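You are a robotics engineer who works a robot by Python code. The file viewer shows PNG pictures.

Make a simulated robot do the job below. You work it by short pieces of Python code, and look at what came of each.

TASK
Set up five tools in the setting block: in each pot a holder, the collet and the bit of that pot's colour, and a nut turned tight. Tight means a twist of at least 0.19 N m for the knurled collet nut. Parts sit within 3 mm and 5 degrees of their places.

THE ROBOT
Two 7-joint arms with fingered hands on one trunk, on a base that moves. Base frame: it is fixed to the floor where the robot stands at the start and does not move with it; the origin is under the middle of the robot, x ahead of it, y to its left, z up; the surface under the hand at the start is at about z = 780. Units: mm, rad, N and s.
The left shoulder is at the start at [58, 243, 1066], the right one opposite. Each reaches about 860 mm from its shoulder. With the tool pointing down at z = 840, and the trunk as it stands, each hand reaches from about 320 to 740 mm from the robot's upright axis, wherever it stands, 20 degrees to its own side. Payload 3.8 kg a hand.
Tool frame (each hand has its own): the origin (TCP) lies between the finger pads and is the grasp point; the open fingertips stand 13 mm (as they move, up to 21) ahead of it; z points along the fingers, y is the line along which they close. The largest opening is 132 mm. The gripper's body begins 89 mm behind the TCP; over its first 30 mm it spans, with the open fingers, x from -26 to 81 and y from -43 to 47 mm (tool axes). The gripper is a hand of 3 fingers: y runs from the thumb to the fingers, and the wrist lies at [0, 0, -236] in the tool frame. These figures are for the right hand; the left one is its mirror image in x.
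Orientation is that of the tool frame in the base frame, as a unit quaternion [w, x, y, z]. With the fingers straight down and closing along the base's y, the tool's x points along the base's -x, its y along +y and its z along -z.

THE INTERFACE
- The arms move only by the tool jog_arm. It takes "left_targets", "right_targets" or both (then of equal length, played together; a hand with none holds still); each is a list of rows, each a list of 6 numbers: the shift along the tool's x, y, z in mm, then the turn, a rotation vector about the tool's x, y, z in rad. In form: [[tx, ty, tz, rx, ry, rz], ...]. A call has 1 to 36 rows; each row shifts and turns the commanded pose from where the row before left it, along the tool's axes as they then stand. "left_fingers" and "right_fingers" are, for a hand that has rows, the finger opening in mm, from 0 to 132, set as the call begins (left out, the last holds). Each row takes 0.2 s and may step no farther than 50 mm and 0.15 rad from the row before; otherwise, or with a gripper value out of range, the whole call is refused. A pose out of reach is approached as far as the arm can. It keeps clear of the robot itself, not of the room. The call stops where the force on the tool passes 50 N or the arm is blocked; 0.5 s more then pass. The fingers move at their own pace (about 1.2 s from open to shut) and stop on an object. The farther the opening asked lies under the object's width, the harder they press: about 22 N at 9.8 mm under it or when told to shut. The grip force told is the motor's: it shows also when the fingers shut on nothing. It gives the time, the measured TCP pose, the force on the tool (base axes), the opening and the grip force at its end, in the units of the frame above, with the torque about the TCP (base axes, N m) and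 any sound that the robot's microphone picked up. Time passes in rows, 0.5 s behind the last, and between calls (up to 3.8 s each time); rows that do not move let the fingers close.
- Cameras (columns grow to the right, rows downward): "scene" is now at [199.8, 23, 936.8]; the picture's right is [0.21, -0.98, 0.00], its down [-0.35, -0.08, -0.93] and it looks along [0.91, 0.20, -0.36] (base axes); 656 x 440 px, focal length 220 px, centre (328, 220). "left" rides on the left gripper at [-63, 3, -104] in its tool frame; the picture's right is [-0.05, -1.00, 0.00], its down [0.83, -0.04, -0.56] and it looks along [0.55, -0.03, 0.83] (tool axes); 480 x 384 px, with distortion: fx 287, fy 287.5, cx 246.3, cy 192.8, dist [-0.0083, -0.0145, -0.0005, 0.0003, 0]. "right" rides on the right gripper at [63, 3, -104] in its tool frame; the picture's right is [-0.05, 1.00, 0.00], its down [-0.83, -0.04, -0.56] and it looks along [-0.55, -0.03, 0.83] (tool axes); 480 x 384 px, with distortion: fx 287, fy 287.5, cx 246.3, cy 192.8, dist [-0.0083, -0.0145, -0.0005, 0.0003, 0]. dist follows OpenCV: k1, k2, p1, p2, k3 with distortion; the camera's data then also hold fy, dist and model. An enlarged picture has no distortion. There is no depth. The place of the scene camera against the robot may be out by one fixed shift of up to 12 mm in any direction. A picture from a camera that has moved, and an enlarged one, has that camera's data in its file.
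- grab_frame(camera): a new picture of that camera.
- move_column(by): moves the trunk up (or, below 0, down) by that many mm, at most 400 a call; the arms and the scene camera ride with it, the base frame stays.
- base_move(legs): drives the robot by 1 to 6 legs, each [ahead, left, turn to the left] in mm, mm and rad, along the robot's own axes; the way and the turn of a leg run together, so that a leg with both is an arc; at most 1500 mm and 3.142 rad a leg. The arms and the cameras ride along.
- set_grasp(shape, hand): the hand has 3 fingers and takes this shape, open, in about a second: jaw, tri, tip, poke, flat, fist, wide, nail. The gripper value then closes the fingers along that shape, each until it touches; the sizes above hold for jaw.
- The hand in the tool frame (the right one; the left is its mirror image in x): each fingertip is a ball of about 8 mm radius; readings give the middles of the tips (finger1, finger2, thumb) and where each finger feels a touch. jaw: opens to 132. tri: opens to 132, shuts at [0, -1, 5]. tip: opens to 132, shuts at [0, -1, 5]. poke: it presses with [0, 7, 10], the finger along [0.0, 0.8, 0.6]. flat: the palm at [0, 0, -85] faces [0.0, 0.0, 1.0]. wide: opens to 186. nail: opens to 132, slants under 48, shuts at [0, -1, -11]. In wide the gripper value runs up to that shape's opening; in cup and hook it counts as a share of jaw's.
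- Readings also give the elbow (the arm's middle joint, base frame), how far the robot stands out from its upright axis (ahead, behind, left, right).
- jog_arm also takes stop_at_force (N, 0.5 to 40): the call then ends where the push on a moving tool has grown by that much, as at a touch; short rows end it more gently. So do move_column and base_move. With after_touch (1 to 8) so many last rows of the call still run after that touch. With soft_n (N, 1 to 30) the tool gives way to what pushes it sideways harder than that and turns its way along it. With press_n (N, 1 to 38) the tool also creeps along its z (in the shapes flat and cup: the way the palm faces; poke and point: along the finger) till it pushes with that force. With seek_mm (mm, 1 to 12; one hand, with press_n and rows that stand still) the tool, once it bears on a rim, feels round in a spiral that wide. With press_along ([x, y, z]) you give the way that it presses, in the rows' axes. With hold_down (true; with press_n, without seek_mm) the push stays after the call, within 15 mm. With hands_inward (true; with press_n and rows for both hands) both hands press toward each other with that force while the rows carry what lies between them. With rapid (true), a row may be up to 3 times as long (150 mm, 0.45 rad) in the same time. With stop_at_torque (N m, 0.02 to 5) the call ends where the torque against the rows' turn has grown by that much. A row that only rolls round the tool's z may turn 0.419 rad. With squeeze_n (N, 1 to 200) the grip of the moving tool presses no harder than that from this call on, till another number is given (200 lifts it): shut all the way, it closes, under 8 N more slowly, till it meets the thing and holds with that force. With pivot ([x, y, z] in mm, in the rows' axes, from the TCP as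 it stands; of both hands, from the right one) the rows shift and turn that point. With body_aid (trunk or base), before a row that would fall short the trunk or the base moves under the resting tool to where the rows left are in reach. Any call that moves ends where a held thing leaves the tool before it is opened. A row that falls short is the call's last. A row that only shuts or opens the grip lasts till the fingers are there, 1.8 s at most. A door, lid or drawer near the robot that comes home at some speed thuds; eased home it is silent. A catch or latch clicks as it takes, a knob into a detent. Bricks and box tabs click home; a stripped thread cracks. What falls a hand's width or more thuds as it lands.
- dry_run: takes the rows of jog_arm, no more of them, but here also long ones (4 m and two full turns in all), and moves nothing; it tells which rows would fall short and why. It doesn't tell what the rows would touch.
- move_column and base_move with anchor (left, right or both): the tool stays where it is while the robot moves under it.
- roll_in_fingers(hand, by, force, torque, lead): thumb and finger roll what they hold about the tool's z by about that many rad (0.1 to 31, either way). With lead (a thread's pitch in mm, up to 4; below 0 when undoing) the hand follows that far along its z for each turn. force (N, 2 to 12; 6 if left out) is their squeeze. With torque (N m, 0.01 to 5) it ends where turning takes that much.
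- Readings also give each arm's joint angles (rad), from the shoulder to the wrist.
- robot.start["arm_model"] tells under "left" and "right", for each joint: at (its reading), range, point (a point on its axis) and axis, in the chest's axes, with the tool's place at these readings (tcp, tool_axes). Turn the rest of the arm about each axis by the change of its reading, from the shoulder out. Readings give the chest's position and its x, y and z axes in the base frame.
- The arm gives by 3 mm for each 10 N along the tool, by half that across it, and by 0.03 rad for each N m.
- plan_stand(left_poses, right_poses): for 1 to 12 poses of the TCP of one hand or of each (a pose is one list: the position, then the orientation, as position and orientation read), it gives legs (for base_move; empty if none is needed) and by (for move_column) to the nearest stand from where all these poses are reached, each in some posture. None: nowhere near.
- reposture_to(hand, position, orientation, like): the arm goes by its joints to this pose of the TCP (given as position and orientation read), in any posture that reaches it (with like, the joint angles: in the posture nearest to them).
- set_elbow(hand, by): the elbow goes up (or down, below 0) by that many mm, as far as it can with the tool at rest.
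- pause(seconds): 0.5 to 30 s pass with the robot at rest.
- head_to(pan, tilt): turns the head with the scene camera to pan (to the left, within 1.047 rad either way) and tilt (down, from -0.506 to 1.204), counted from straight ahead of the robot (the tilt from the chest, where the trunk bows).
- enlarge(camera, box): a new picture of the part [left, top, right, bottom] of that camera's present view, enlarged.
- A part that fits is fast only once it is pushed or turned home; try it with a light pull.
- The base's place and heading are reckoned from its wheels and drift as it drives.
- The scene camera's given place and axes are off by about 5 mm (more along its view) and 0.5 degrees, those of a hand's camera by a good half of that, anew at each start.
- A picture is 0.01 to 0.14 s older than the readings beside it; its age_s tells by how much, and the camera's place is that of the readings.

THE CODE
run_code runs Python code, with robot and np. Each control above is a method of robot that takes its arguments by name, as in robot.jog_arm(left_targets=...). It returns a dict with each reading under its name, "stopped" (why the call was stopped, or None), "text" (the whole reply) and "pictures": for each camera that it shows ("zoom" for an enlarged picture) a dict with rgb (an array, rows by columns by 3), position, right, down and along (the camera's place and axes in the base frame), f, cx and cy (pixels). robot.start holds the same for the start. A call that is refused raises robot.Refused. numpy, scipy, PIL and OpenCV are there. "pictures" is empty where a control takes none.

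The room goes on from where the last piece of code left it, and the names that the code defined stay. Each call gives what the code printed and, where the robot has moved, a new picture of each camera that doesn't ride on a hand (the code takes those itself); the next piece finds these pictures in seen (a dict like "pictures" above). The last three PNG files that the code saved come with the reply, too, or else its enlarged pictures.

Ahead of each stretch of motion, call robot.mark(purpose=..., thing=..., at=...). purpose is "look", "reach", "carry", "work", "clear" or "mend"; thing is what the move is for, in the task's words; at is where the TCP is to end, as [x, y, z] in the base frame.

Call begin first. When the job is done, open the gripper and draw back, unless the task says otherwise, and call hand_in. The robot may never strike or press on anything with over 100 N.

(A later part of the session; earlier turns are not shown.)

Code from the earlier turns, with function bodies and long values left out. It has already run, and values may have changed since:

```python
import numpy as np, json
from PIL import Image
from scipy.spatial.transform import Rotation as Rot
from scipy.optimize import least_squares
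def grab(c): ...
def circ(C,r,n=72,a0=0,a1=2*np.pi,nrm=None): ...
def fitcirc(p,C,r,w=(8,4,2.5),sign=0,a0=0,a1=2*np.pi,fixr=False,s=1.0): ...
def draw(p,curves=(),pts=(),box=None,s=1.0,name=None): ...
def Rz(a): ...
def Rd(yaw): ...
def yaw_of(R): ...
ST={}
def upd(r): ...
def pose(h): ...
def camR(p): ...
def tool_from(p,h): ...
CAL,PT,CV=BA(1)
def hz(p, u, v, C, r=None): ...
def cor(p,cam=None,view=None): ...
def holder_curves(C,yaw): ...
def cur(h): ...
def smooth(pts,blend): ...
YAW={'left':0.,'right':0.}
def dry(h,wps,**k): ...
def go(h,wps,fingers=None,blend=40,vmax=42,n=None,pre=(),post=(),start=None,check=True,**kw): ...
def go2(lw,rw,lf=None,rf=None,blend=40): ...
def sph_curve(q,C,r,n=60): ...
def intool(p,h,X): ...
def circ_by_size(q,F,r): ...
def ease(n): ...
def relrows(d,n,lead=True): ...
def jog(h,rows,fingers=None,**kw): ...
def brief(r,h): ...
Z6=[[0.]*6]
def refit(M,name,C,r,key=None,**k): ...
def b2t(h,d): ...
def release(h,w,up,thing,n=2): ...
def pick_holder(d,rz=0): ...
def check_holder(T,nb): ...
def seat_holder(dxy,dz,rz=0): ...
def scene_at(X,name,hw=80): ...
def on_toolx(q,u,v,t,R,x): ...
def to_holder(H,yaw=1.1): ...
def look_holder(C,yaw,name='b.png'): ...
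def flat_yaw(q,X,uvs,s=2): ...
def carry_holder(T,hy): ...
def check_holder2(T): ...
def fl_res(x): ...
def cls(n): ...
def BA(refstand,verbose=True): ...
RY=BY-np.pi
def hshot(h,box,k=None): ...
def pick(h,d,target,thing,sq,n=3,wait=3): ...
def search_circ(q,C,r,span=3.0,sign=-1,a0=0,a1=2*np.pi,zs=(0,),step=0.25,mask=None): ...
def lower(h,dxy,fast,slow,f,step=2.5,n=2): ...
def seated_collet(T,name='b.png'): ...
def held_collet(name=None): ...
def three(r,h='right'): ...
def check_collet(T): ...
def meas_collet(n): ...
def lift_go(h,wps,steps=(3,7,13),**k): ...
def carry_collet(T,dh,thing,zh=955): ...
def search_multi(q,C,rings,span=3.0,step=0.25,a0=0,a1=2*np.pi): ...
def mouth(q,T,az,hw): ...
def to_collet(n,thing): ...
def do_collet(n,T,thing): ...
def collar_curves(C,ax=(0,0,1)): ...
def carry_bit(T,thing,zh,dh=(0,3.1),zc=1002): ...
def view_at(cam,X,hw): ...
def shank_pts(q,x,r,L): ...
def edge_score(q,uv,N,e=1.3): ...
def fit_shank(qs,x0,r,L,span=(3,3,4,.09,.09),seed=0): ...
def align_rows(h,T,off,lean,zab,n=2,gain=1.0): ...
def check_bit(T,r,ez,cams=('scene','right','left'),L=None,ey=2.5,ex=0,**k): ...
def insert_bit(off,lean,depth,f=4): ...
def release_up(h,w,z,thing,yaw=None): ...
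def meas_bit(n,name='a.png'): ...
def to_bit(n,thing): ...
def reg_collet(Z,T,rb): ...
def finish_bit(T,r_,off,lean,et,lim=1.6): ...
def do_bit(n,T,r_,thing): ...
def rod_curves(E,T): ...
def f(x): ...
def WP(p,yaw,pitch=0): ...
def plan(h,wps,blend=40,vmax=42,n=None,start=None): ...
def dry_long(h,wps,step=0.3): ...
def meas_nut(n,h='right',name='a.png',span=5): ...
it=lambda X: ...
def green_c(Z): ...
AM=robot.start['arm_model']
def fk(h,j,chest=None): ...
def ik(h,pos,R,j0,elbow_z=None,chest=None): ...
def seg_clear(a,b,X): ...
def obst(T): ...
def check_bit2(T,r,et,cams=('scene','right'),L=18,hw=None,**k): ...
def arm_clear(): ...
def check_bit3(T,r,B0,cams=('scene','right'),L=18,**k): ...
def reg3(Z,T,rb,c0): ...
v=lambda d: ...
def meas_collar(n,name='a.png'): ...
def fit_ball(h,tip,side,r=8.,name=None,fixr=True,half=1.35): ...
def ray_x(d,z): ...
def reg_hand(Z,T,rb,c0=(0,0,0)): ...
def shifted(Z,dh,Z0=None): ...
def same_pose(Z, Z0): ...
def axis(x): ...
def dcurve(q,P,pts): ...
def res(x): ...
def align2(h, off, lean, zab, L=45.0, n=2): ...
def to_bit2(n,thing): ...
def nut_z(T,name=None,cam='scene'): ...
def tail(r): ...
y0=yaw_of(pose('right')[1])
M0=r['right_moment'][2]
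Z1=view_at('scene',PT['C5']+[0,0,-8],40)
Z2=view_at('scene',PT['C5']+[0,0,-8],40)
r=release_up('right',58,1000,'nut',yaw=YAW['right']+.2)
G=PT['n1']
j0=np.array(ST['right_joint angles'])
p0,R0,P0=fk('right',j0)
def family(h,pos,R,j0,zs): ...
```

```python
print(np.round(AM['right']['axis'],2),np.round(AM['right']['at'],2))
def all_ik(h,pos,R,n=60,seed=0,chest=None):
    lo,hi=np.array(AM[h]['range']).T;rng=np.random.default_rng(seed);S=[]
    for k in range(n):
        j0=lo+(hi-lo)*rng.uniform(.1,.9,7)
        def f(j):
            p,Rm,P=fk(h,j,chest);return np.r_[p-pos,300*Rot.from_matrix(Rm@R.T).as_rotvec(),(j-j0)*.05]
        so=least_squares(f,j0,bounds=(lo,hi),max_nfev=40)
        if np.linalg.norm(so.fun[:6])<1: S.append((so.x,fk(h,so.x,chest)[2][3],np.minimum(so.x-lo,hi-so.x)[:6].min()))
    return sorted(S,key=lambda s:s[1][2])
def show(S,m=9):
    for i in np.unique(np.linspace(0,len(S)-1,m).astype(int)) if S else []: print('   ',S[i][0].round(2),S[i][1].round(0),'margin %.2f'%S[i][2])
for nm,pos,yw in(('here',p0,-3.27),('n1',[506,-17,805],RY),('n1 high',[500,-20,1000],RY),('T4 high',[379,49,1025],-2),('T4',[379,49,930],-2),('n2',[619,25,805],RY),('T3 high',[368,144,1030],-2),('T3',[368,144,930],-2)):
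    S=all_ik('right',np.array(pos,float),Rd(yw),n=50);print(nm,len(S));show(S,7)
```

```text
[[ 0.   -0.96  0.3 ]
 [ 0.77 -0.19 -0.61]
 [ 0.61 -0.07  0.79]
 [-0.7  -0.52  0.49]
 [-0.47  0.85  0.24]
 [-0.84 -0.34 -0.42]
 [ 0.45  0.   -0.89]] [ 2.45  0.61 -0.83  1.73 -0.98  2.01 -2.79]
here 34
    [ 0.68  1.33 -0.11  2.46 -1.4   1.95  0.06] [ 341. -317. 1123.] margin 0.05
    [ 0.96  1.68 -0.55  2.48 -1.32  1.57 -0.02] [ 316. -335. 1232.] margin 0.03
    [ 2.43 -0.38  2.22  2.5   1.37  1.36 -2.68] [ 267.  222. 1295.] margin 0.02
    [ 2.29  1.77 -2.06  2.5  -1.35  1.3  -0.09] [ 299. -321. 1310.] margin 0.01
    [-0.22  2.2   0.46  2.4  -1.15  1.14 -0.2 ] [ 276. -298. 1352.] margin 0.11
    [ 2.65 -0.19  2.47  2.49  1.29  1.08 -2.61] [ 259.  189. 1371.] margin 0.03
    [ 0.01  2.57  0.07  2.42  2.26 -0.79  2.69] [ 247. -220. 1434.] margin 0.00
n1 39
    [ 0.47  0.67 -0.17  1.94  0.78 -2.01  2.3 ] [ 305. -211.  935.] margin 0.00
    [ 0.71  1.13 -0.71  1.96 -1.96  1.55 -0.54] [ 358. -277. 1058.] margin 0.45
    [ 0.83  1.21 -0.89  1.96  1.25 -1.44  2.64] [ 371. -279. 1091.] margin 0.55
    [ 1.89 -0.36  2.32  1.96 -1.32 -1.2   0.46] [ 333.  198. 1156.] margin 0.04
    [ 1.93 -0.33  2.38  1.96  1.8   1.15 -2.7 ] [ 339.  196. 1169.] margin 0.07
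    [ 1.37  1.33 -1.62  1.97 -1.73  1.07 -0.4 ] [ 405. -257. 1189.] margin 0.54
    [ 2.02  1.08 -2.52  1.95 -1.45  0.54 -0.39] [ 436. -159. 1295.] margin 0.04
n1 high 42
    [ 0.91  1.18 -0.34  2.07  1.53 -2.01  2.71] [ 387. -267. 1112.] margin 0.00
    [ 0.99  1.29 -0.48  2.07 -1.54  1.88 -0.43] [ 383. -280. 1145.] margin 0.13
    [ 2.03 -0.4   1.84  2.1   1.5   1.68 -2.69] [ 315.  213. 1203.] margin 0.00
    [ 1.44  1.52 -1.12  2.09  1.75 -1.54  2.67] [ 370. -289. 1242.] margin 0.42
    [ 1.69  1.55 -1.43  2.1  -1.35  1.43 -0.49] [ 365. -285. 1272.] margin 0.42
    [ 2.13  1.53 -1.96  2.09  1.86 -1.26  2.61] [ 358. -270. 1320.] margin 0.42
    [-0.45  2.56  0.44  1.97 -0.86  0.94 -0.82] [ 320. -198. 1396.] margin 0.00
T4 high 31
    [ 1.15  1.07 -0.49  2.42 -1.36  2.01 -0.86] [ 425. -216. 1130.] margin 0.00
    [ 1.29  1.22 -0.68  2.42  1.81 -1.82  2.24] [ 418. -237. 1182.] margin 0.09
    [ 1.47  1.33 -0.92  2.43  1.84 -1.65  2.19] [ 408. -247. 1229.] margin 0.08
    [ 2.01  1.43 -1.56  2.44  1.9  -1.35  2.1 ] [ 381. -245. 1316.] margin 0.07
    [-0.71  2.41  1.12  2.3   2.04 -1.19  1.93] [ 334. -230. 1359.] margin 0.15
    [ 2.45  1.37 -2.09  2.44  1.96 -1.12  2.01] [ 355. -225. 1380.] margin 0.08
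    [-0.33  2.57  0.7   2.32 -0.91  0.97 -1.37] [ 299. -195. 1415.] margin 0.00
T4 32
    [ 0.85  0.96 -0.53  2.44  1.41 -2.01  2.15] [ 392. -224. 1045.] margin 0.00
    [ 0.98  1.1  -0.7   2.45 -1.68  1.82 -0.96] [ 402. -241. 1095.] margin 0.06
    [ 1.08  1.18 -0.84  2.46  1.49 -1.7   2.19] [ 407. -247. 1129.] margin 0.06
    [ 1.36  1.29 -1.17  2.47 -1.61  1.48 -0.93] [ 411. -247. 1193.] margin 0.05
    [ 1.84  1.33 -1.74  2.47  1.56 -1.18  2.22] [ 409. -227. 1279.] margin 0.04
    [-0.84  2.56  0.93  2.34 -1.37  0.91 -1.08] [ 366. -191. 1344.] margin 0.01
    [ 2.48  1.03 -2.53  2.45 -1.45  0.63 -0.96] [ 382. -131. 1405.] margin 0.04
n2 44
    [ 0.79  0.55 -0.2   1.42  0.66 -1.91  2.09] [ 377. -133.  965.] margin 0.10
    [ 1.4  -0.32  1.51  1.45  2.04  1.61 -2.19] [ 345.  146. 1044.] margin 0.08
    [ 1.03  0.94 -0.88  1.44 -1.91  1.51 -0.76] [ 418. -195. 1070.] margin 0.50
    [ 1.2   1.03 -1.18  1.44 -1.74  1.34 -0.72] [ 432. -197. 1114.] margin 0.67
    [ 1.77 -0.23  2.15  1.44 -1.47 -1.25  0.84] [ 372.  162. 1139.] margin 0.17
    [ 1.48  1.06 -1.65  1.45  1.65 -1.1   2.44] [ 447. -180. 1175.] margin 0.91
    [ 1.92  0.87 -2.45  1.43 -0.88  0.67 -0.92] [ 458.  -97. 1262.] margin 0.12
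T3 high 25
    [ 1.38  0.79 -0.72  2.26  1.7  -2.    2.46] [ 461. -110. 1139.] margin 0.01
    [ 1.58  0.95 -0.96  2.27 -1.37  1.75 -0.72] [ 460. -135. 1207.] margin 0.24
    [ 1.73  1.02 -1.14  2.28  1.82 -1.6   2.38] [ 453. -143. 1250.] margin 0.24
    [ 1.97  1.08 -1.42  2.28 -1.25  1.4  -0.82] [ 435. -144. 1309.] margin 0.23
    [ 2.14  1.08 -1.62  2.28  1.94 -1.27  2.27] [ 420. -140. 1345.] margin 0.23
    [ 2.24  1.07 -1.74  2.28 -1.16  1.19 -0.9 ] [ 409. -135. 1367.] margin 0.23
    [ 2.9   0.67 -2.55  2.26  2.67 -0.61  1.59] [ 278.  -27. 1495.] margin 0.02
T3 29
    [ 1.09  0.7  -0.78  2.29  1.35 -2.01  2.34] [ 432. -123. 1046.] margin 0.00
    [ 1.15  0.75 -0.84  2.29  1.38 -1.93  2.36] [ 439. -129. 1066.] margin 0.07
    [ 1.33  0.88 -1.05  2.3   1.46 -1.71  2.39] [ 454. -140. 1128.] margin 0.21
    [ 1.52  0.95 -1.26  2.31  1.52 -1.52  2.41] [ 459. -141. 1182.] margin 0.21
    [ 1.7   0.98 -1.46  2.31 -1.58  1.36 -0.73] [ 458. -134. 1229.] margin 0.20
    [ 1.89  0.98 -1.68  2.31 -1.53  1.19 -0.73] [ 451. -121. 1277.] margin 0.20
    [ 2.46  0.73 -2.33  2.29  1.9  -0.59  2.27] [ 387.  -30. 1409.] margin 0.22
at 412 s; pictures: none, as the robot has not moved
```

```python
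for tgt,ez in(([506,-22,1000],1200),([506,-22,1000],1240),([506,-30,960],1190),([506,-22,1040],1230)):
    j1,e,P=ik('right',np.array(tgt,float),Rd(RY),np.array([1.3,1.45,-.95,2.08,-1.45,1.62,-.45]),elbow_z=ez);print(tgt,j1.round(2),round(e,2),P[3].round(0))
    for u in np.linspace(0,1,11):
        p,Rm,P=fk('right',j0+(j1-j0)*u);print('    %.1f'%u,p.round(0),Rm[:,2].round(2),P[3].round(0),P[5].round(0))
```

```text
[506, -22, 1000] [ 1.19  1.44 -0.79  2.06 -1.46  1.68 -0.47] 0.0 [ 377. -289. 1200.]
    0.0 [ 389.  -45. 1002.] [ 0.  0. -1.] [ 279. -306. 1339.] [ 388.  -46. 1238.]
    0.1 [ 410.  -63. 1010.] [ 0.04  0.02 -1.  ] [ 267. -322. 1325.] [ 400.  -66. 1246.]
    0.2 [ 427.  -77. 1015.] [ 0.06  0.03 -1.  ] [ 261. -336. 1308.] [ 412.  -84. 1251.]
    0.3 [ 440.  -86. 1016.] [ 0.07  0.05 -1.  ] [ 260. -347. 1288.] [ 423.  -99. 1252.]
    0.4 [ 452.  -90. 1014.] [ 0.07  0.07 -0.99] [ 265. -353. 1267.] [ 435. -108. 1250.]
    0.5 [ 462.  -89. 1011.] [ 0.06  0.09 -0.99] [ 275. -354. 1246.] [ 448. -110. 1245.]
    0.6 [ 472.  -82. 1006.] [ 0.05  0.1  -0.99] [ 290. -351. 1228.] [ 461. -106. 1241.]
    0.7 [ 481.  -71. 1001.] [ 0.03  0.1  -0.99] [ 309. -342. 1213.] [ 475.  -95. 1237.]
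    0.8 [490. -56. 998.] [ 0.01  0.08 -1.  ] [ 331. -329. 1203.] [ 487.  -76. 1234.]
    0.9 [498. -39. 998.] [-0.    0.05 -1.  ] [ 354. -311. 1198.] [ 498.  -52. 1234.]
    1.0 [ 506.  -22. 1000.] [-0.  0. -1.] [ 377. -289. 1200.] [ 506.  -22. 1236.]
[506, -22, 1000] [ 1.43  1.51 -1.11  2.07 -1.4   1.54 -0.49] 0.0 [ 371. -289. 1240.]
    0.0 [ 389.  -45. 1002.] [ 0.  0. -1.] [ 279. -306. 1339.] [ 388.  -46. 1238.]
    0.1 [ 410.  -62. 1009.] [ 0.04  0.02 -1.  ] [ 267. -321. 1328.] [ 401.  -67. 1246.]
    0.2 [ 426.  -75. 1013.] [ 0.06  0.04 -1.  ] [ 260. -335. 1312.] [ 412.  -85. 1249.]
    0.3 [ 440.  -83. 1014.] [ 0.07  0.07 -1.  ] [ 259. -344. 1294.] [ 424.  -99. 1249.]
    0.4 [ 452.  -85. 1011.] [ 0.06  0.09 -0.99] [ 264. -350. 1276.] [ 437. -108. 1246.]
    0.5 [ 462.  -82. 1007.] [ 0.05  0.12 -0.99] [ 275. -351. 1258.] [ 450. -109. 1242.]
    0.6 [ 471.  -74. 1002.] [ 0.03  0.13 -0.99] [ 290. -348. 1243.] [ 463. -104. 1237.]
    0.7 [480. -62. 998.] [ 0.02  0.12 -0.99] [ 309. -339. 1233.] [ 477.  -91. 1233.]
    0.8 [489. -48. 996.] [-0.    0.1  -0.99] [ 330. -326. 1229.] [ 489.  -73. 1231.]
    0.9 [497. -34. 996.] [-0.01  0.06 -1.  ] [ 351. -309. 1231.] [ 499.  -49. 1232.]
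    1.0 [ 506.  -22. 1000.] [-0.  0. -1.] [ 371. -289. 1240.] [ 506.  -22. 1236.]
[506, -30, 960] [ 1.12  1.45 -0.84  2.08 -1.53  1.59 -0.49] 0.0 [ 370. -297. 1190.]
    0.0 [ 389.  -45. 1002.] [ 0.  0. -1.] [ 279. -306. 1339.] [ 388.  -46. 1238.]
    0.1 [ 410.  -63. 1007.] [ 0.04  0.02 -1.  ] [ 268. -322. 1325.] [ 401.  -67. 1243.]
    0.2 [ 427.  -78. 1009.] [ 0.06  0.03 -1.  ] [ 261. -336. 1308.] [ 412.  -86. 1245.]
    0.3 [ 440.  -88. 1007.] [ 0.07  0.05 -1.  ] [ 260. -347. 1288.] [ 424. -100. 1242.]
    0.4 [ 452.  -93. 1001.] [ 0.07  0.07 -1.  ] [ 264. -353. 1267.] [ 435. -110. 1237.]
    0.5 [463. -93. 994.] [ 0.06  0.09 -0.99] [ 273. -355. 1246.] [ 448. -113. 1229.]
    0.6 [472. -87. 985.] [ 0.05  0.1  -0.99] [ 287. -353. 1226.] [ 461. -109. 1220.]
    0.7 [481. -77. 976.] [ 0.03  0.09 -1.  ] [ 305. -345. 1210.] [ 474.  -99. 1212.]
    0.8 [490. -63. 969.] [ 0.01  0.08 -1.  ] [ 325. -333. 1198.] [ 487.  -81. 1204.]
    0.9 [498. -47. 963.] [ 0.    0.05 -1.  ] [ 348. -317. 1191.] [ 498.  -58. 1199.]
    1.0 [506. -30. 960.] [-0.  0. -1.] [ 370. -297. 1190.] [ 506.  -30. 1196.]
[506, -22, 1040] [ 1.35  1.48 -0.87  2.04 -1.36  1.71 -0.48] 0.0 [ 375. -287. 1230.]
    0.0 [ 389.  -45. 1002.] [ 0.  0. -1.] [ 279. -306. 1339.] [ 388.  -46. 1238.]
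    0.1 [ 410.  -62. 1013.] [ 0.04  0.02 -1.  ] [ 267. -322. 1327.] [ 401.  -66. 1249.]
    0.2 [ 427.  -75. 1021.] [ 0.06  0.03 -1.  ] [ 260. -335. 1311.] [ 412.  -83. 1256.]
    0.3 [ 441.  -84. 1025.] [ 0.07  0.06 -1.  ] [ 259. -345. 1293.] [ 424.  -97. 1260.]
    0.4 [ 453.  -87. 1027.] [ 0.07  0.08 -0.99] [ 264. -351. 1273.] [ 436. -106. 1262.]
    0.5 [ 463.  -85. 1026.] [ 0.06  0.1  -0.99] [ 275. -352. 1255.] [ 449. -109. 1261.]
    0.6 [ 473.  -78. 1026.] [ 0.04  0.11 -0.99] [ 291. -348. 1239.] [ 463. -104. 1261.]
    0.7 [ 482.  -67. 1026.] [ 0.02  0.11 -0.99] [ 310. -339. 1228.] [ 476.  -93. 1261.]
    0.8 [ 490.  -53. 1028.] [ 0.01  0.09 -1.  ] [ 332. -326. 1222.] [ 489.  -75. 1263.]
    0.9 [ 498.  -37. 1032.] [-0.    0.06 -1.  ] [ 354. -308. 1223.] [ 499.  -51. 1268.]
    1.0 [ 506.  -22. 1040.] [-0.  0. -1.] [ 375. -287. 1230.] [ 506.  -22. 1276.]
at 412 s; pictures: none, as the robot has not moved
```

```python
tgt=np.array([506,-22,990.]);j1,e,P=ik('right',tgt,Rd(RY),np.array([1.3,1.45,-.95,2.08,-1.45,1.62,-.45]),elbow_z=1205)
qq=Rot.from_matrix(Rd(RY)).as_quat();qq=[float(qq[3]),*map(float,qq[:3])]
robot.mark(purpose='reach',thing='nut',at=[float(G[0]),float(G[1]),805.])
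r=upd(robot.reposture_to(hand='right',position=tgt.tolist(),orientation=qq,like=[float(v) for v in j1]));YAW['right']=RY;brief(r,'right');tail(r);print(r['right_joint angles'],r['right_elbow'])
r=go('right',[[G[0],G[1],930,RY],[G[0],G[1],838,RY]],blend=[25],vmax=44)
d=meas_nut('n1');print(r['right_joint angles'],r['right_elbow'])
Image.fromarray(grab('right')['rgb']).resize((960,768)).save('b.png');Zn=scene_at(PT['C5']+[0,0,0],'c.png',55)
```

```text
right t 415.1 pos [505.  -21.5 991.6] yaw -3.023 lean [0.0, -0.002] F [0.0, -0.5, -1.2] M [0.01, -0.03, 0.01] w 57.1 gf 0.0 stopped None
   | 
[1.201, 1.445, -0.826, 2.068, -1.466, 1.653, -0.466] [377.1, -288.9, 1200.3]
right t 416.7 pos [506.5 -18.2 838.4] yaw -3.023 lean [-0.002, -0.002] F [-0.3, 0.3, -0.1] M [0.02, 0.01, -0.01] w 57.1 gf 0.1 stopped None
nut [505.82 -17.53 810.32] [-0.73 -0.24  0.  ] r 9.60 score 0.91 in tool [ 0.92  0.07 27.66] [ 2.17  0.11 24.94]
[0.96, 1.299, -0.972, 2.011, -1.789, 1.415, -0.468] [377.2, -284.4, 1127.1]
at 417 s; pictures: scene, a.png, b.png, c.png
```

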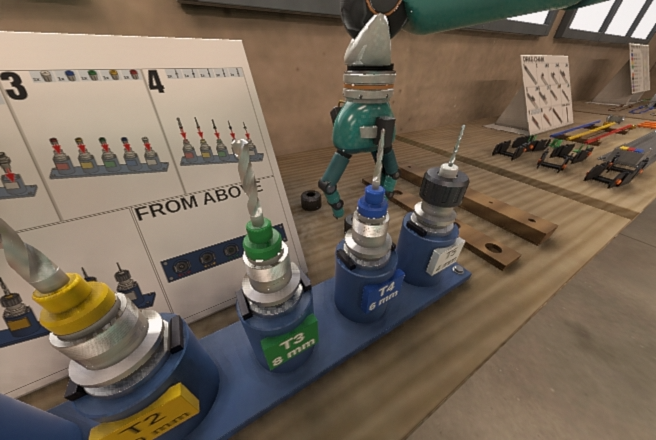

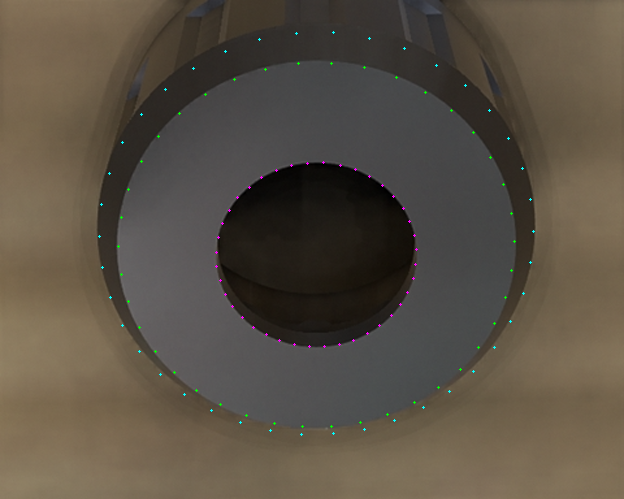

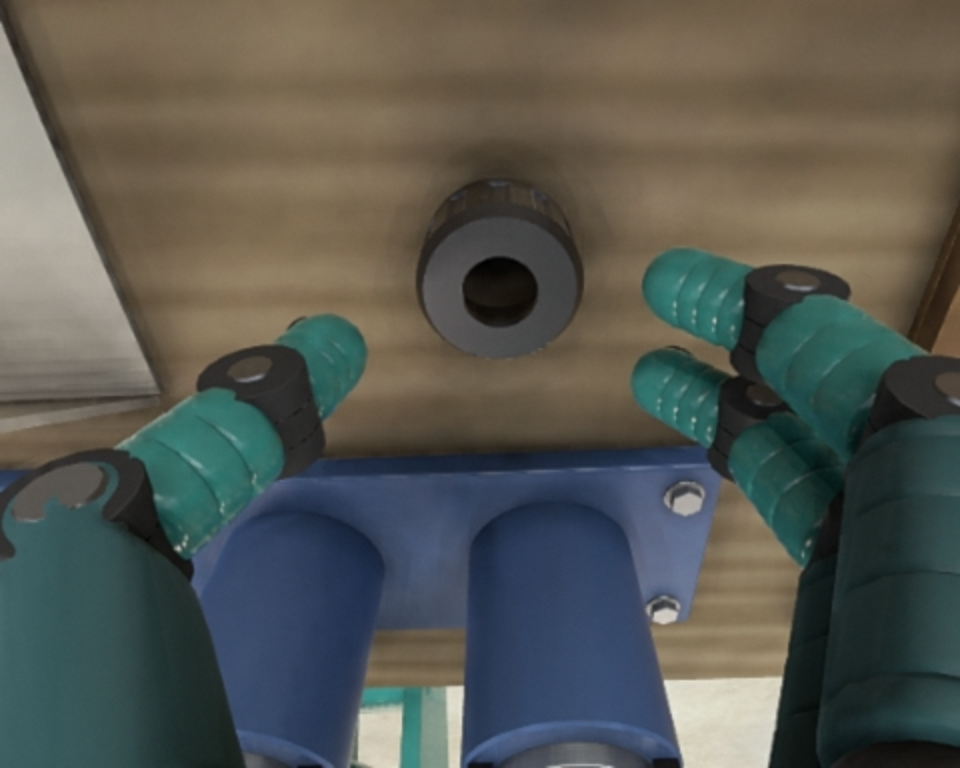

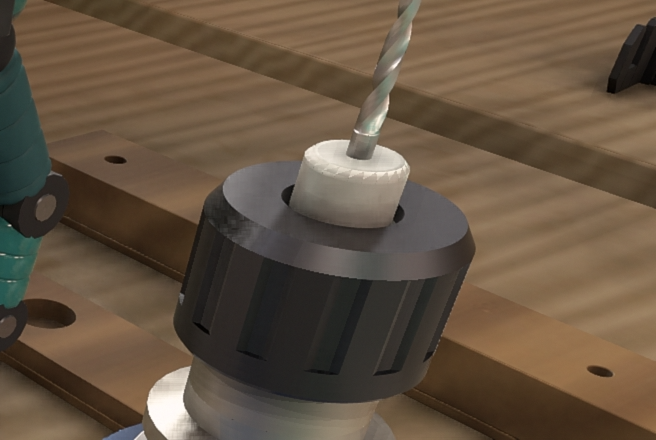

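```python
def carry_nut(T,via,yaw,zh,blend,h='right',steps=(3,8,16)):
    G=PT[T]-Rd(yaw)@np.array([0,0.6,0])
    robot.mark(purpose='carry',thing='nut',at=[float(G[0]),float(G[1]),933.])
    r=lift_go(h,lambda p0:via(p0)+[[G[0],G[1],zh,yaw-.35*(1 if h=='right' else 1)],[G[0],G[1],961,yaw]],steps=steps,blend=blend,vmax=42)
    print(r[h+'_fingertips'],r[h+'_joint angles']);return r
def look_nut(T,h='right',dz=18):
    t,R=cur(h)
    Zs=view_at('scene',PT[T]+[0,0,dz],{'C5':55,'C4':70,'C3':90,'C2':100,'C1':100}[T]);Image.fromarray(Zs['rgb']).resize((1312,880),Image.BICUBIC).save('b.png')
    Za=view_at(h,t+R@np.array([0,0,2]),100);Image.fromarray(Za['rgb']).resize((960,768),Image.BICUBIC).save('a.png');return Zs,Za
d=np.array([1.0,.07,27.7])
r=pick('right',d,[0,0.6,-5.5],'nut',10,n=3,wait=4);print(three(r))
if three(r):
    r=carry_nut('C4',lambda p0:[[p0[0],p0[1],940,RY],[460,8,1028,-2.35]],-1.3,1028,[40,35,12])
    Zs,Za=look_nut('C4')
```

```text
right t 417.7 pos [508.8 -17.4 804.8] yaw -3.023 lean [-0.002, -0.002] F [-0.3, 0.5, -0.3] M [0.0, 0.01, 0.01] w 57.1 gf 0.1 stopped None
right t 419.3 pos [508.9 -17.6 804.4] yaw -3.023 lean [0.0, -0.002] F [0.7, 0.5, 0.3] M [0.02, 0.02, 0.0] w 36.2 gf 6.2 stopped None
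   | right_touch: [[8.3, 18.3, 5.0], [-9.7, 19.0, 4.8], [-0.6, -21.3, 3.9]]
[[13.1, 24.2, 4.5], [-11.6, 25.2, 5.2], [0.8, -28.0, 3.9]]
True
right t 423.8 pos [378.4  48.8 959.5] yaw -1.301 lean [-0.001, 0.006] F [-1.7, -0.2, -2.3] M [-0.02, 0.0, 0.02] w 35.2 gf 10.0 stopped None
   | right_touch: [[7.9, 17.7, 4.5], [-10.8, 19.3, 5.2], [-2.0, -21.9, 4.2]]
[[12.3, 22.7, 5.6], [-11.9, 24.1, 5.8], [0.8, -28.0, 3.9]] [1.175, 1.216, -0.824, 2.463, -1.545, 1.705, -1.632]
at 424 s; pictures: scene, b.png, a.png
```

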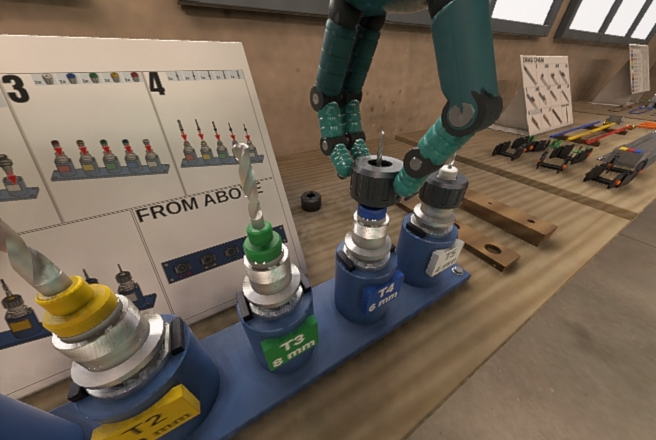

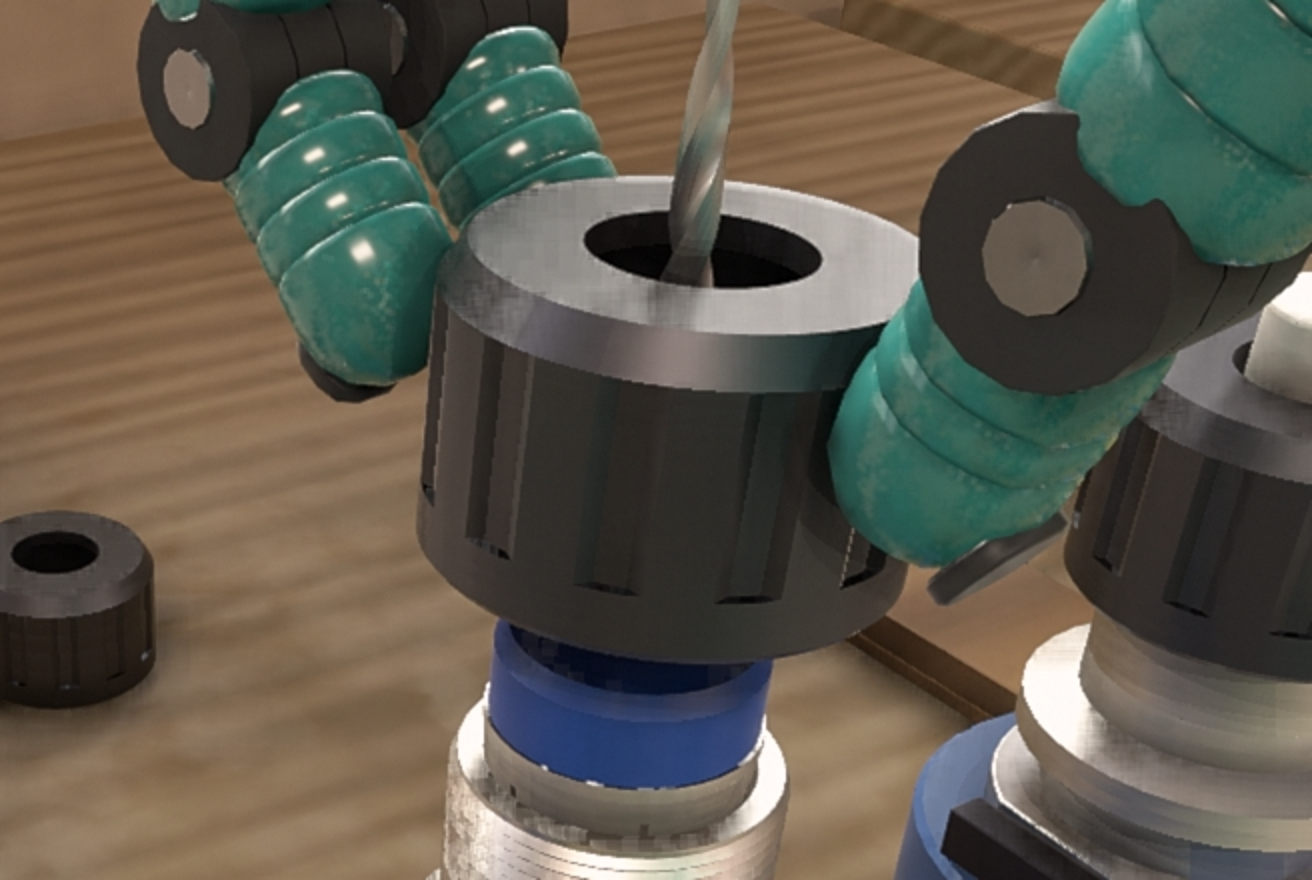

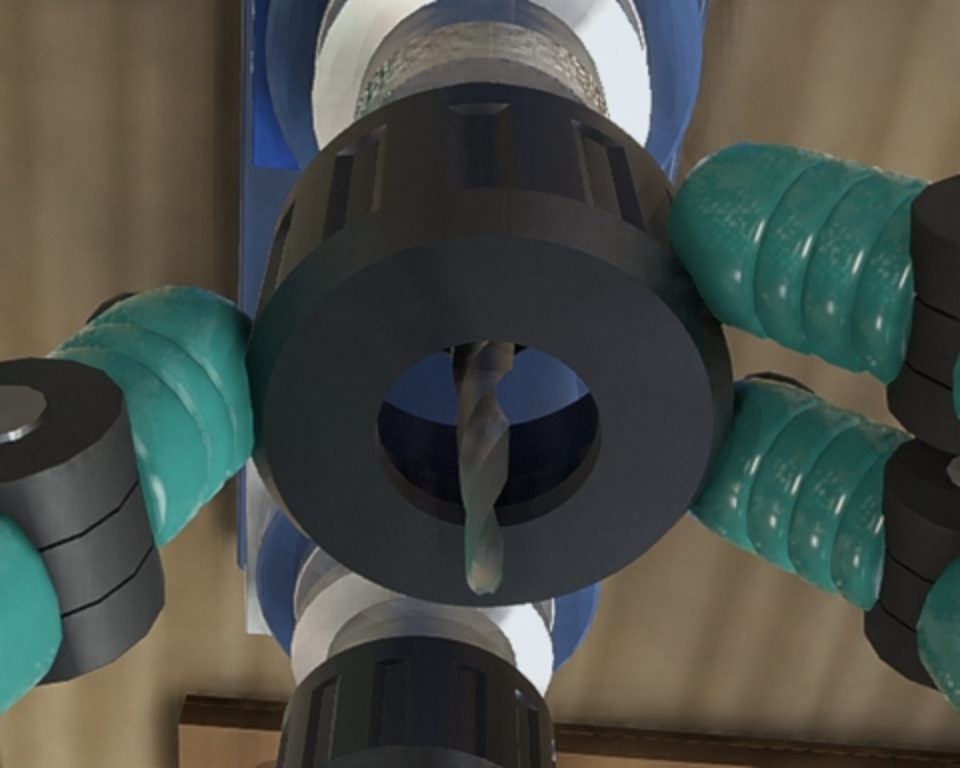

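```python
def azim(Z,pts,s=2.):
    q=cor(Z);A=[]
    for u,v in pts:
        d=np.array(q['along'])+np.array(q['right'])*(u/s-q['cx'])/q['f']+np.array(q['down'])*(v/s-q['cy'])/q['f'];A.append(np.exp(1j*np.arctan2(d[1],d[0])))
    return np.angle(np.mean(A)),q['position']
def nut_off(T,views):
    M=[];b=[]
    for Z,ref,nut in views:
        a0,o=azim(Z,ref);a1,_=azim(Z,nut);D=np.hypot(*(PT[T]-o)[:2]);M.append([-np.sin(a0),np.cos(a0)]);b.append(D*np.angle(np.exp(1j*(a1-a0))))
    print('lateral',np.round(b,2),np.round(M,2).tolist());return np.linalg.solve(M,b)
print(nut_off('C4',[(Zs,[(491,680),(769,690)],[(584,240),(822,260)]),(Za,[(313,95),(651,105)],[(378,432),(601,436)])]))
print(nut_off('C4',[(Zs,[(446,800),(786,810)],[(417,520),(905,590)]),(Za,[(313,95),(651,105)],[(250,440),(731,440)])]))
```

```text
lateral [-1.22  0.33] [[0.6, 0.8], [0.97, 0.24]]
[ 0.86 -2.17]
lateral [-0.86  0.29] [[0.6, 0.8], [0.97, 0.24]]
[ 0.69 -1.59]
at 424 s; pictures: none, as the robot has not moved
```

```python
def nut_in_tool(h='right',z=-5.5,name=None):
    t,R=cur(h);Z=view_at(h,t+R@np.array([0,0,z]),80);q=cor(Z);t,R=tool_from(Z,h);C0=t+R@np.array([0,0,z])
    C,s=search_multi(q,C0,[(9.55,0,0),(18.9,0,0)],span=4,step=.25);F=fitcirc(q,C,18.9,w=(2.5,2),sign=0)
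    if name: draw(q,[circ(F['C'],F['r'],40),circ(F['C'],9.55,40)],s=1.5,name=name)
    return R.T@(F['C']-t),F['r'],s
print(nut_in_tool())
def seat_nut(off,h='right'):
    R=cur(h)[1];v=lambda d:np.r_[R.T@np.array(d,float),0,0,0].tolist()
    rows=[v([-off[0],-off[1],-4]),v([0,0,-5]),v([0,0,-5]),v([0,0,-3])]+[v([0,0,-2.5])]*7
    return jog(h,rows,stop_at_force=3)
r=seat_nut([.8,-1.8]);print(r['right_joint angles'],nut_in_tool())
Zs,Za=look_nut('C4',dz=0)
```

```text
(array([-2.  , -0.28, -5.5 ]), np.float64(18.943430558458726), np.float32(0.76291466))
right t 426.4 pos [378.4  49.7 933.2] yaw -1.304 lean [0.004, 0.002] F [0.6, 1.2, -0.4] M [0.01, -0.01, 0.0] w 35.5 gf 9.8 stopped stopped in row 10 (right hand): the force on the tool changed by as much as was asked; the commanded pose now lies on the row's line, as far along as the tool got
   | right_touch: [[8.5, 18.1, 5.1], [-10.3, 18.9, 4.6], [-2.0, -21.5, 3.0]]
   | stopped in row 10 (right hand): the force on the tool changed by as much as was asked; the commanded pose now lies on the row's line, as far along as the tool got
[1.129, 1.197, -0.888, 2.459, -1.641, 1.67, -1.634] (array([-1.9 , -0.53, -5.5 ]), np.float64(19.131858666686256), np.float32(0.7457812))
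at 426 s; pictures: scene, b.png, a.png
```

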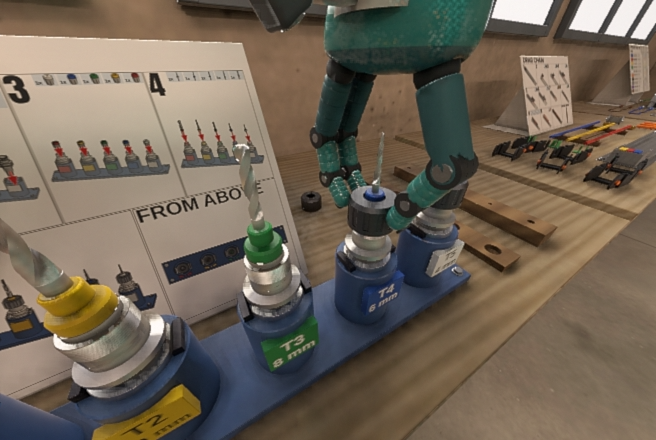

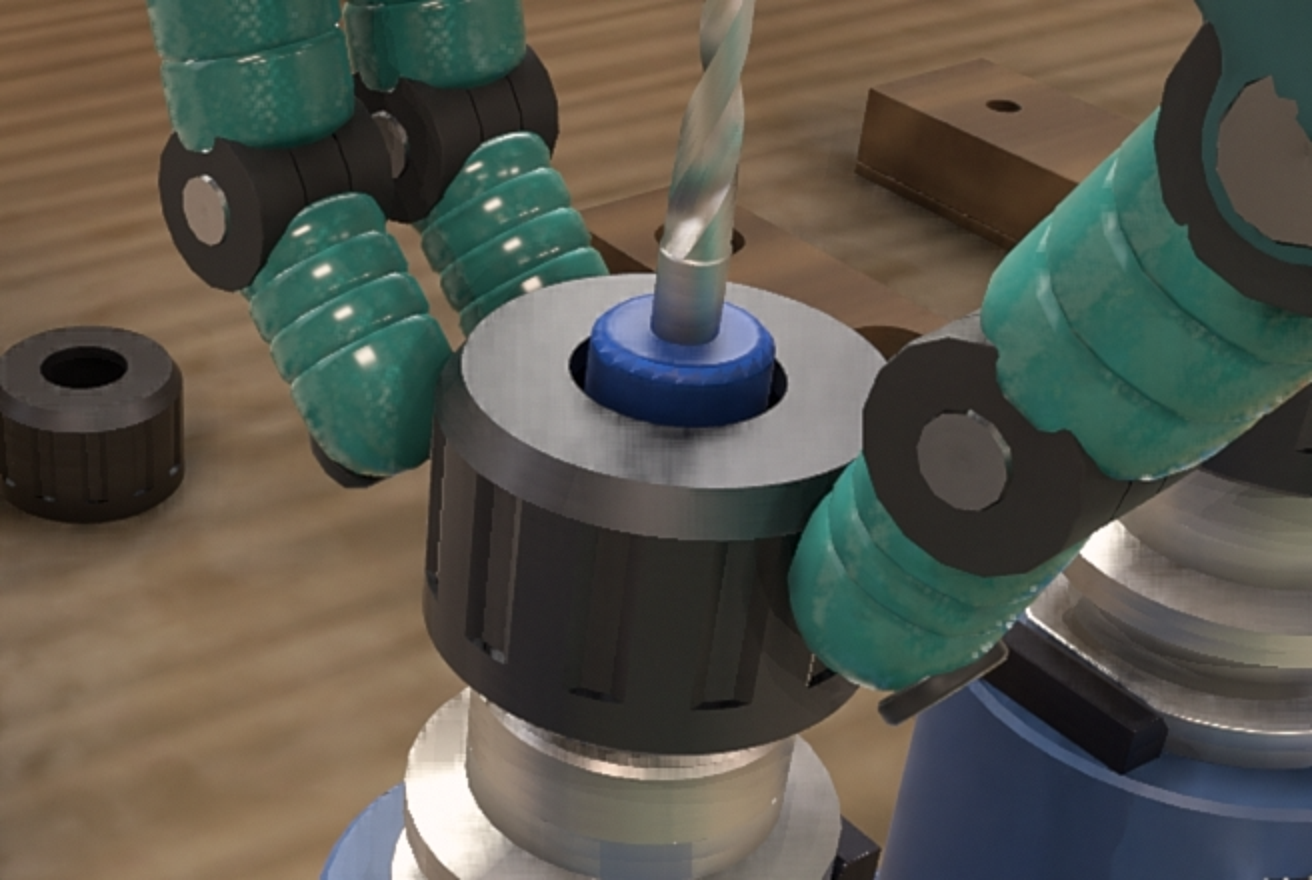

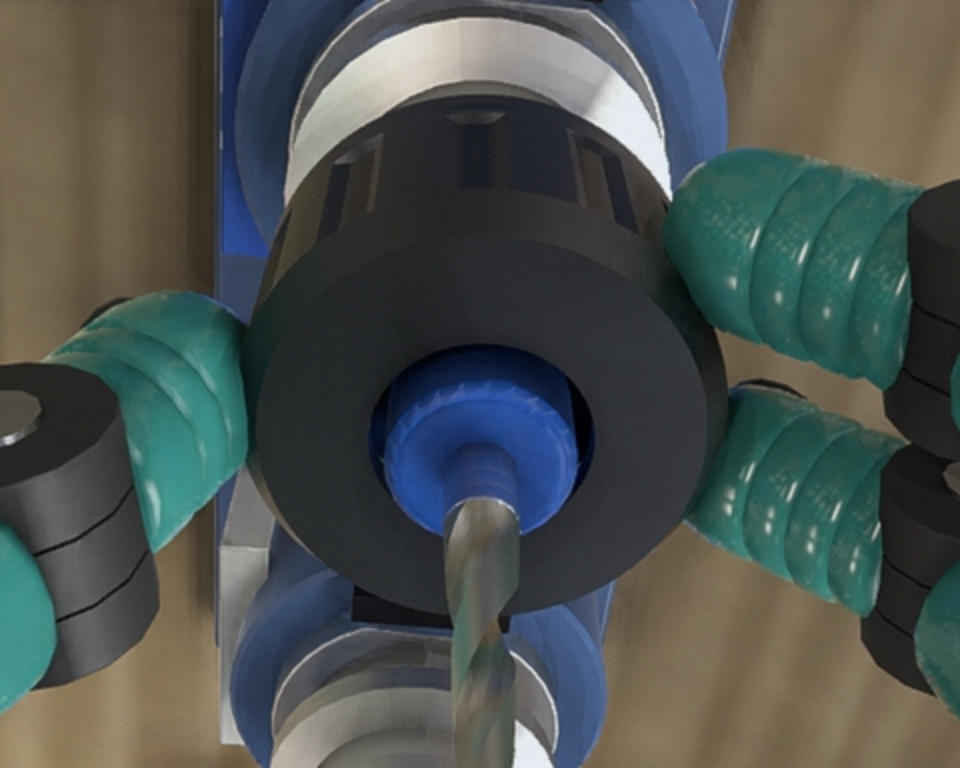

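```python
def roll_rows(ang,c=(0,0),lead=1.5,vmax=.40,dz=0.,shift=(0,0)):
    n=int(np.ceil(abs(ang)/vmax+.6));w=ease(n)
    while abs(ang)*w.max()>.415: n+=1;w=ease(n)
    c=np.array([c[0],c[1],0.]);rows=[];a=0
    for u in w:
        s=c-Rz(ang*u)@c+Rz(-a)@np.array([shift[0],shift[1],0])*u
        rows.append([float(s[0]),float(s[1]),float(u*(lead*ang/6.283+dz)),0.,0.,float(ang*u)]);a+=ang*u
    return rows
def sync(h):
    y=yaw_of(pose(h)[1]);YAW[h]=y+2*np.pi*np.round((YAW[h]-y)/(2*np.pi))
def st(h,r): print('    j',r[h+'_joint angles'],'elbow',r[h+'_elbow'])
p,_=pose('right');robot.mark(purpose='work',thing='nut',at=[float(p[0]),float(p[1]),928.5])
rows=roll_rows(4.3,(-1.1,-.5),dz=.3);print(len(rows),robot.dry_run(right_targets=rows)['text'][:300])
r=jog('right',rows,stop_at_torque=0.15);st('right',r);print(nut_in_tool())
Zs,Za=look_nut('C4',dz=0)
```

```text
12 every row is in reach
right fingertips at the last pose, as now bent (base frame): [[353.0, 59.0, 926.0], [371.0, 75.0, 926.0], [394.0, 27.0, 927.0]]
right t 429.1 pos [376.5  47.7 931.5] yaw 0.681 lean [0.001, 0.003] F [-0.9, -3.9, 1.4] M [-0.05, 0.0, 0.08] w 36.0 gf 9.9 stopped None
   | right_touch: [[7.8, 17.9, 4.6], [-9.4, 17.6, 4.8], [-2.5, -22.0, 3.8]]
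    j [1.03, 1.143, -0.77, 2.464, -1.662, 1.763, 2.658] elbow [402.8, -244.5, 1115.2]
(array([-2.09, -0.86, -5.49]), np.float64(19.18173250148402), np.float32(0.76631105))
at 429 s; pictures: scene, b.png, a.png
```

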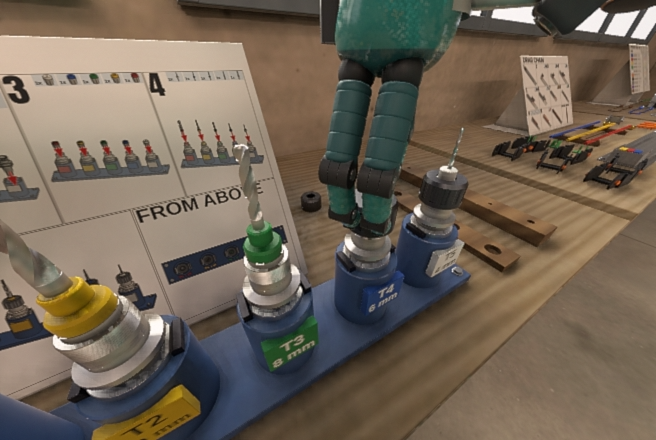

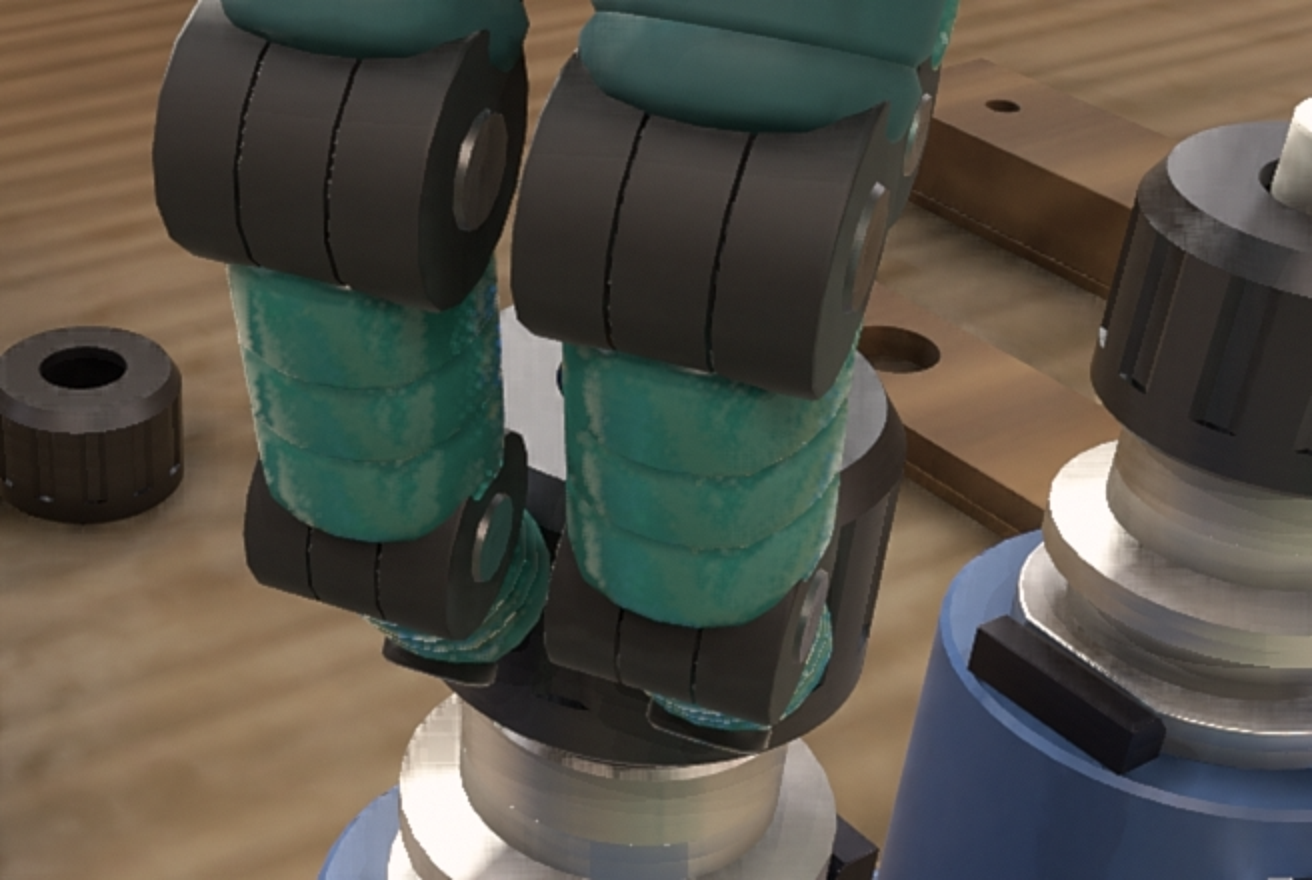

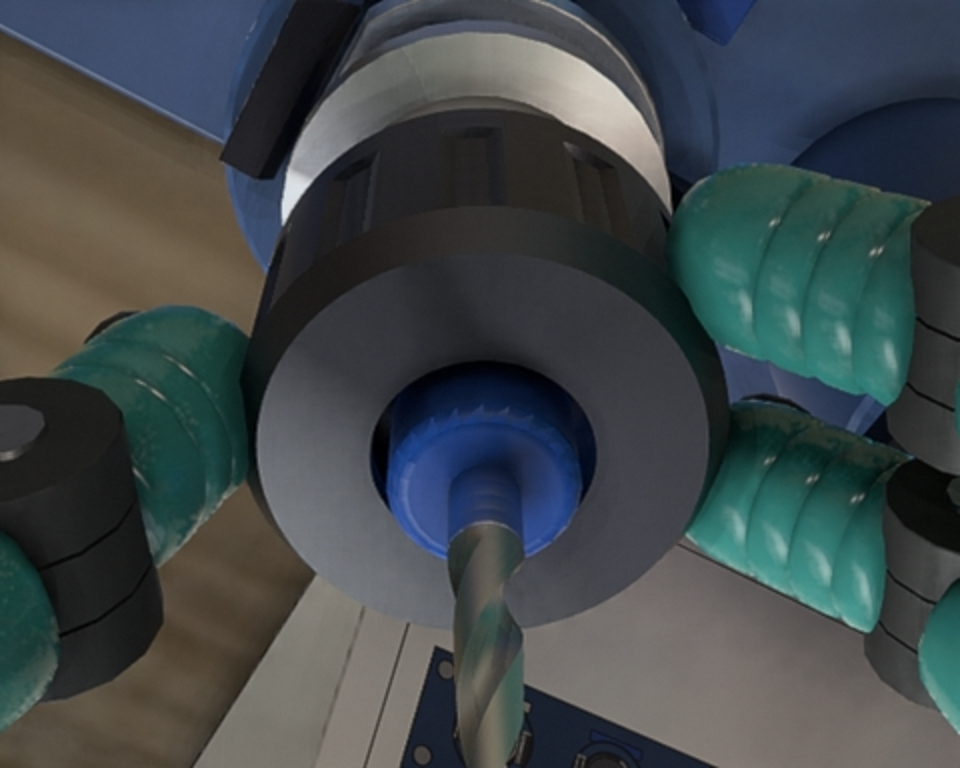

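```python
XC={'right':-0.9}
def unwind(h,ang,c,w=47):
    rows=roll_rows(-ang,c,lead=0);R=Rz(-ang)
    rows=[[0,0,0,0,0,0]]+rows
    d=(np.array(c)-[0,.5])
    for r_ in rows[-2:]: r_[0]+=float(d[0])/2;r_[1]+=float(d[1])/2
    return jog(h,rows,fingers=w)
def centre(h):
    c,rr,s=nut_in_tool(h);c=c[:2]-[XC[h],0];print('    nut in tool',c.round(1),'r %.2f s %.2f'%(rr,s));return c if s>.55 else np.array([0,.5])
def stroke(h,ang,sq=10,guard=.15,vmax=.40):
    c=centre(h);d=c-[0,.5];d=d*(np.abs(d)>.5)
    rows=[[float(d[0]),float(d[1]),0,0,0,0]]*(1 if d.any() else 0)+Z6+roll_rows(ang,c-d,vmax=vmax)
    y0=YAW[h];r=jog(h,rows,fingers=0,squeeze_n=sq,stop_at_torque=guard);j7=r[h+'_joint angles'][6];st(h,r);return r
r=unwind('right',5.35,(-1.2,-.8));st('right',r)
r=stroke('right',5.35)
Zs,Za=look_nut('C4',dz=0)
```

```text
right t 433.4 pos [377.   48.3 930.4] yaw -0.251 lean [0.001, 0.004] F [-0.2, 0.0, 0.3] M [0.03, 0.01, 0.01] w 47.3 gf 0.2 stopped None
    j [1.133, 1.211, -0.909, 2.464, -1.646, 1.649, -2.688] elbow [409.7, -250.3, 1145.4]
    nut in tool [-1.2  0.2] r 19.32 s 0.70
right t 437.3 pos [379.5  46.8 930.5] yaw 0.679 lean [-0.003, 0.008] F [-1.5, -1.6, 0.2] M [0.01, 0.01, 0.06] w 34.8 gf 10.1 stopped None
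   | right_touch: [[8.5, 20.5, 4.6], [-8.3, 19.2, 5.3], [0.6, -20.0, 3.9]]
    j [1.026, 1.152, -0.766, 2.461, -1.665, 1.752, 2.646] elbow [403.9, -247.1, 1114.4]
at 437 s; pictures: scene, b.png, a.png
```

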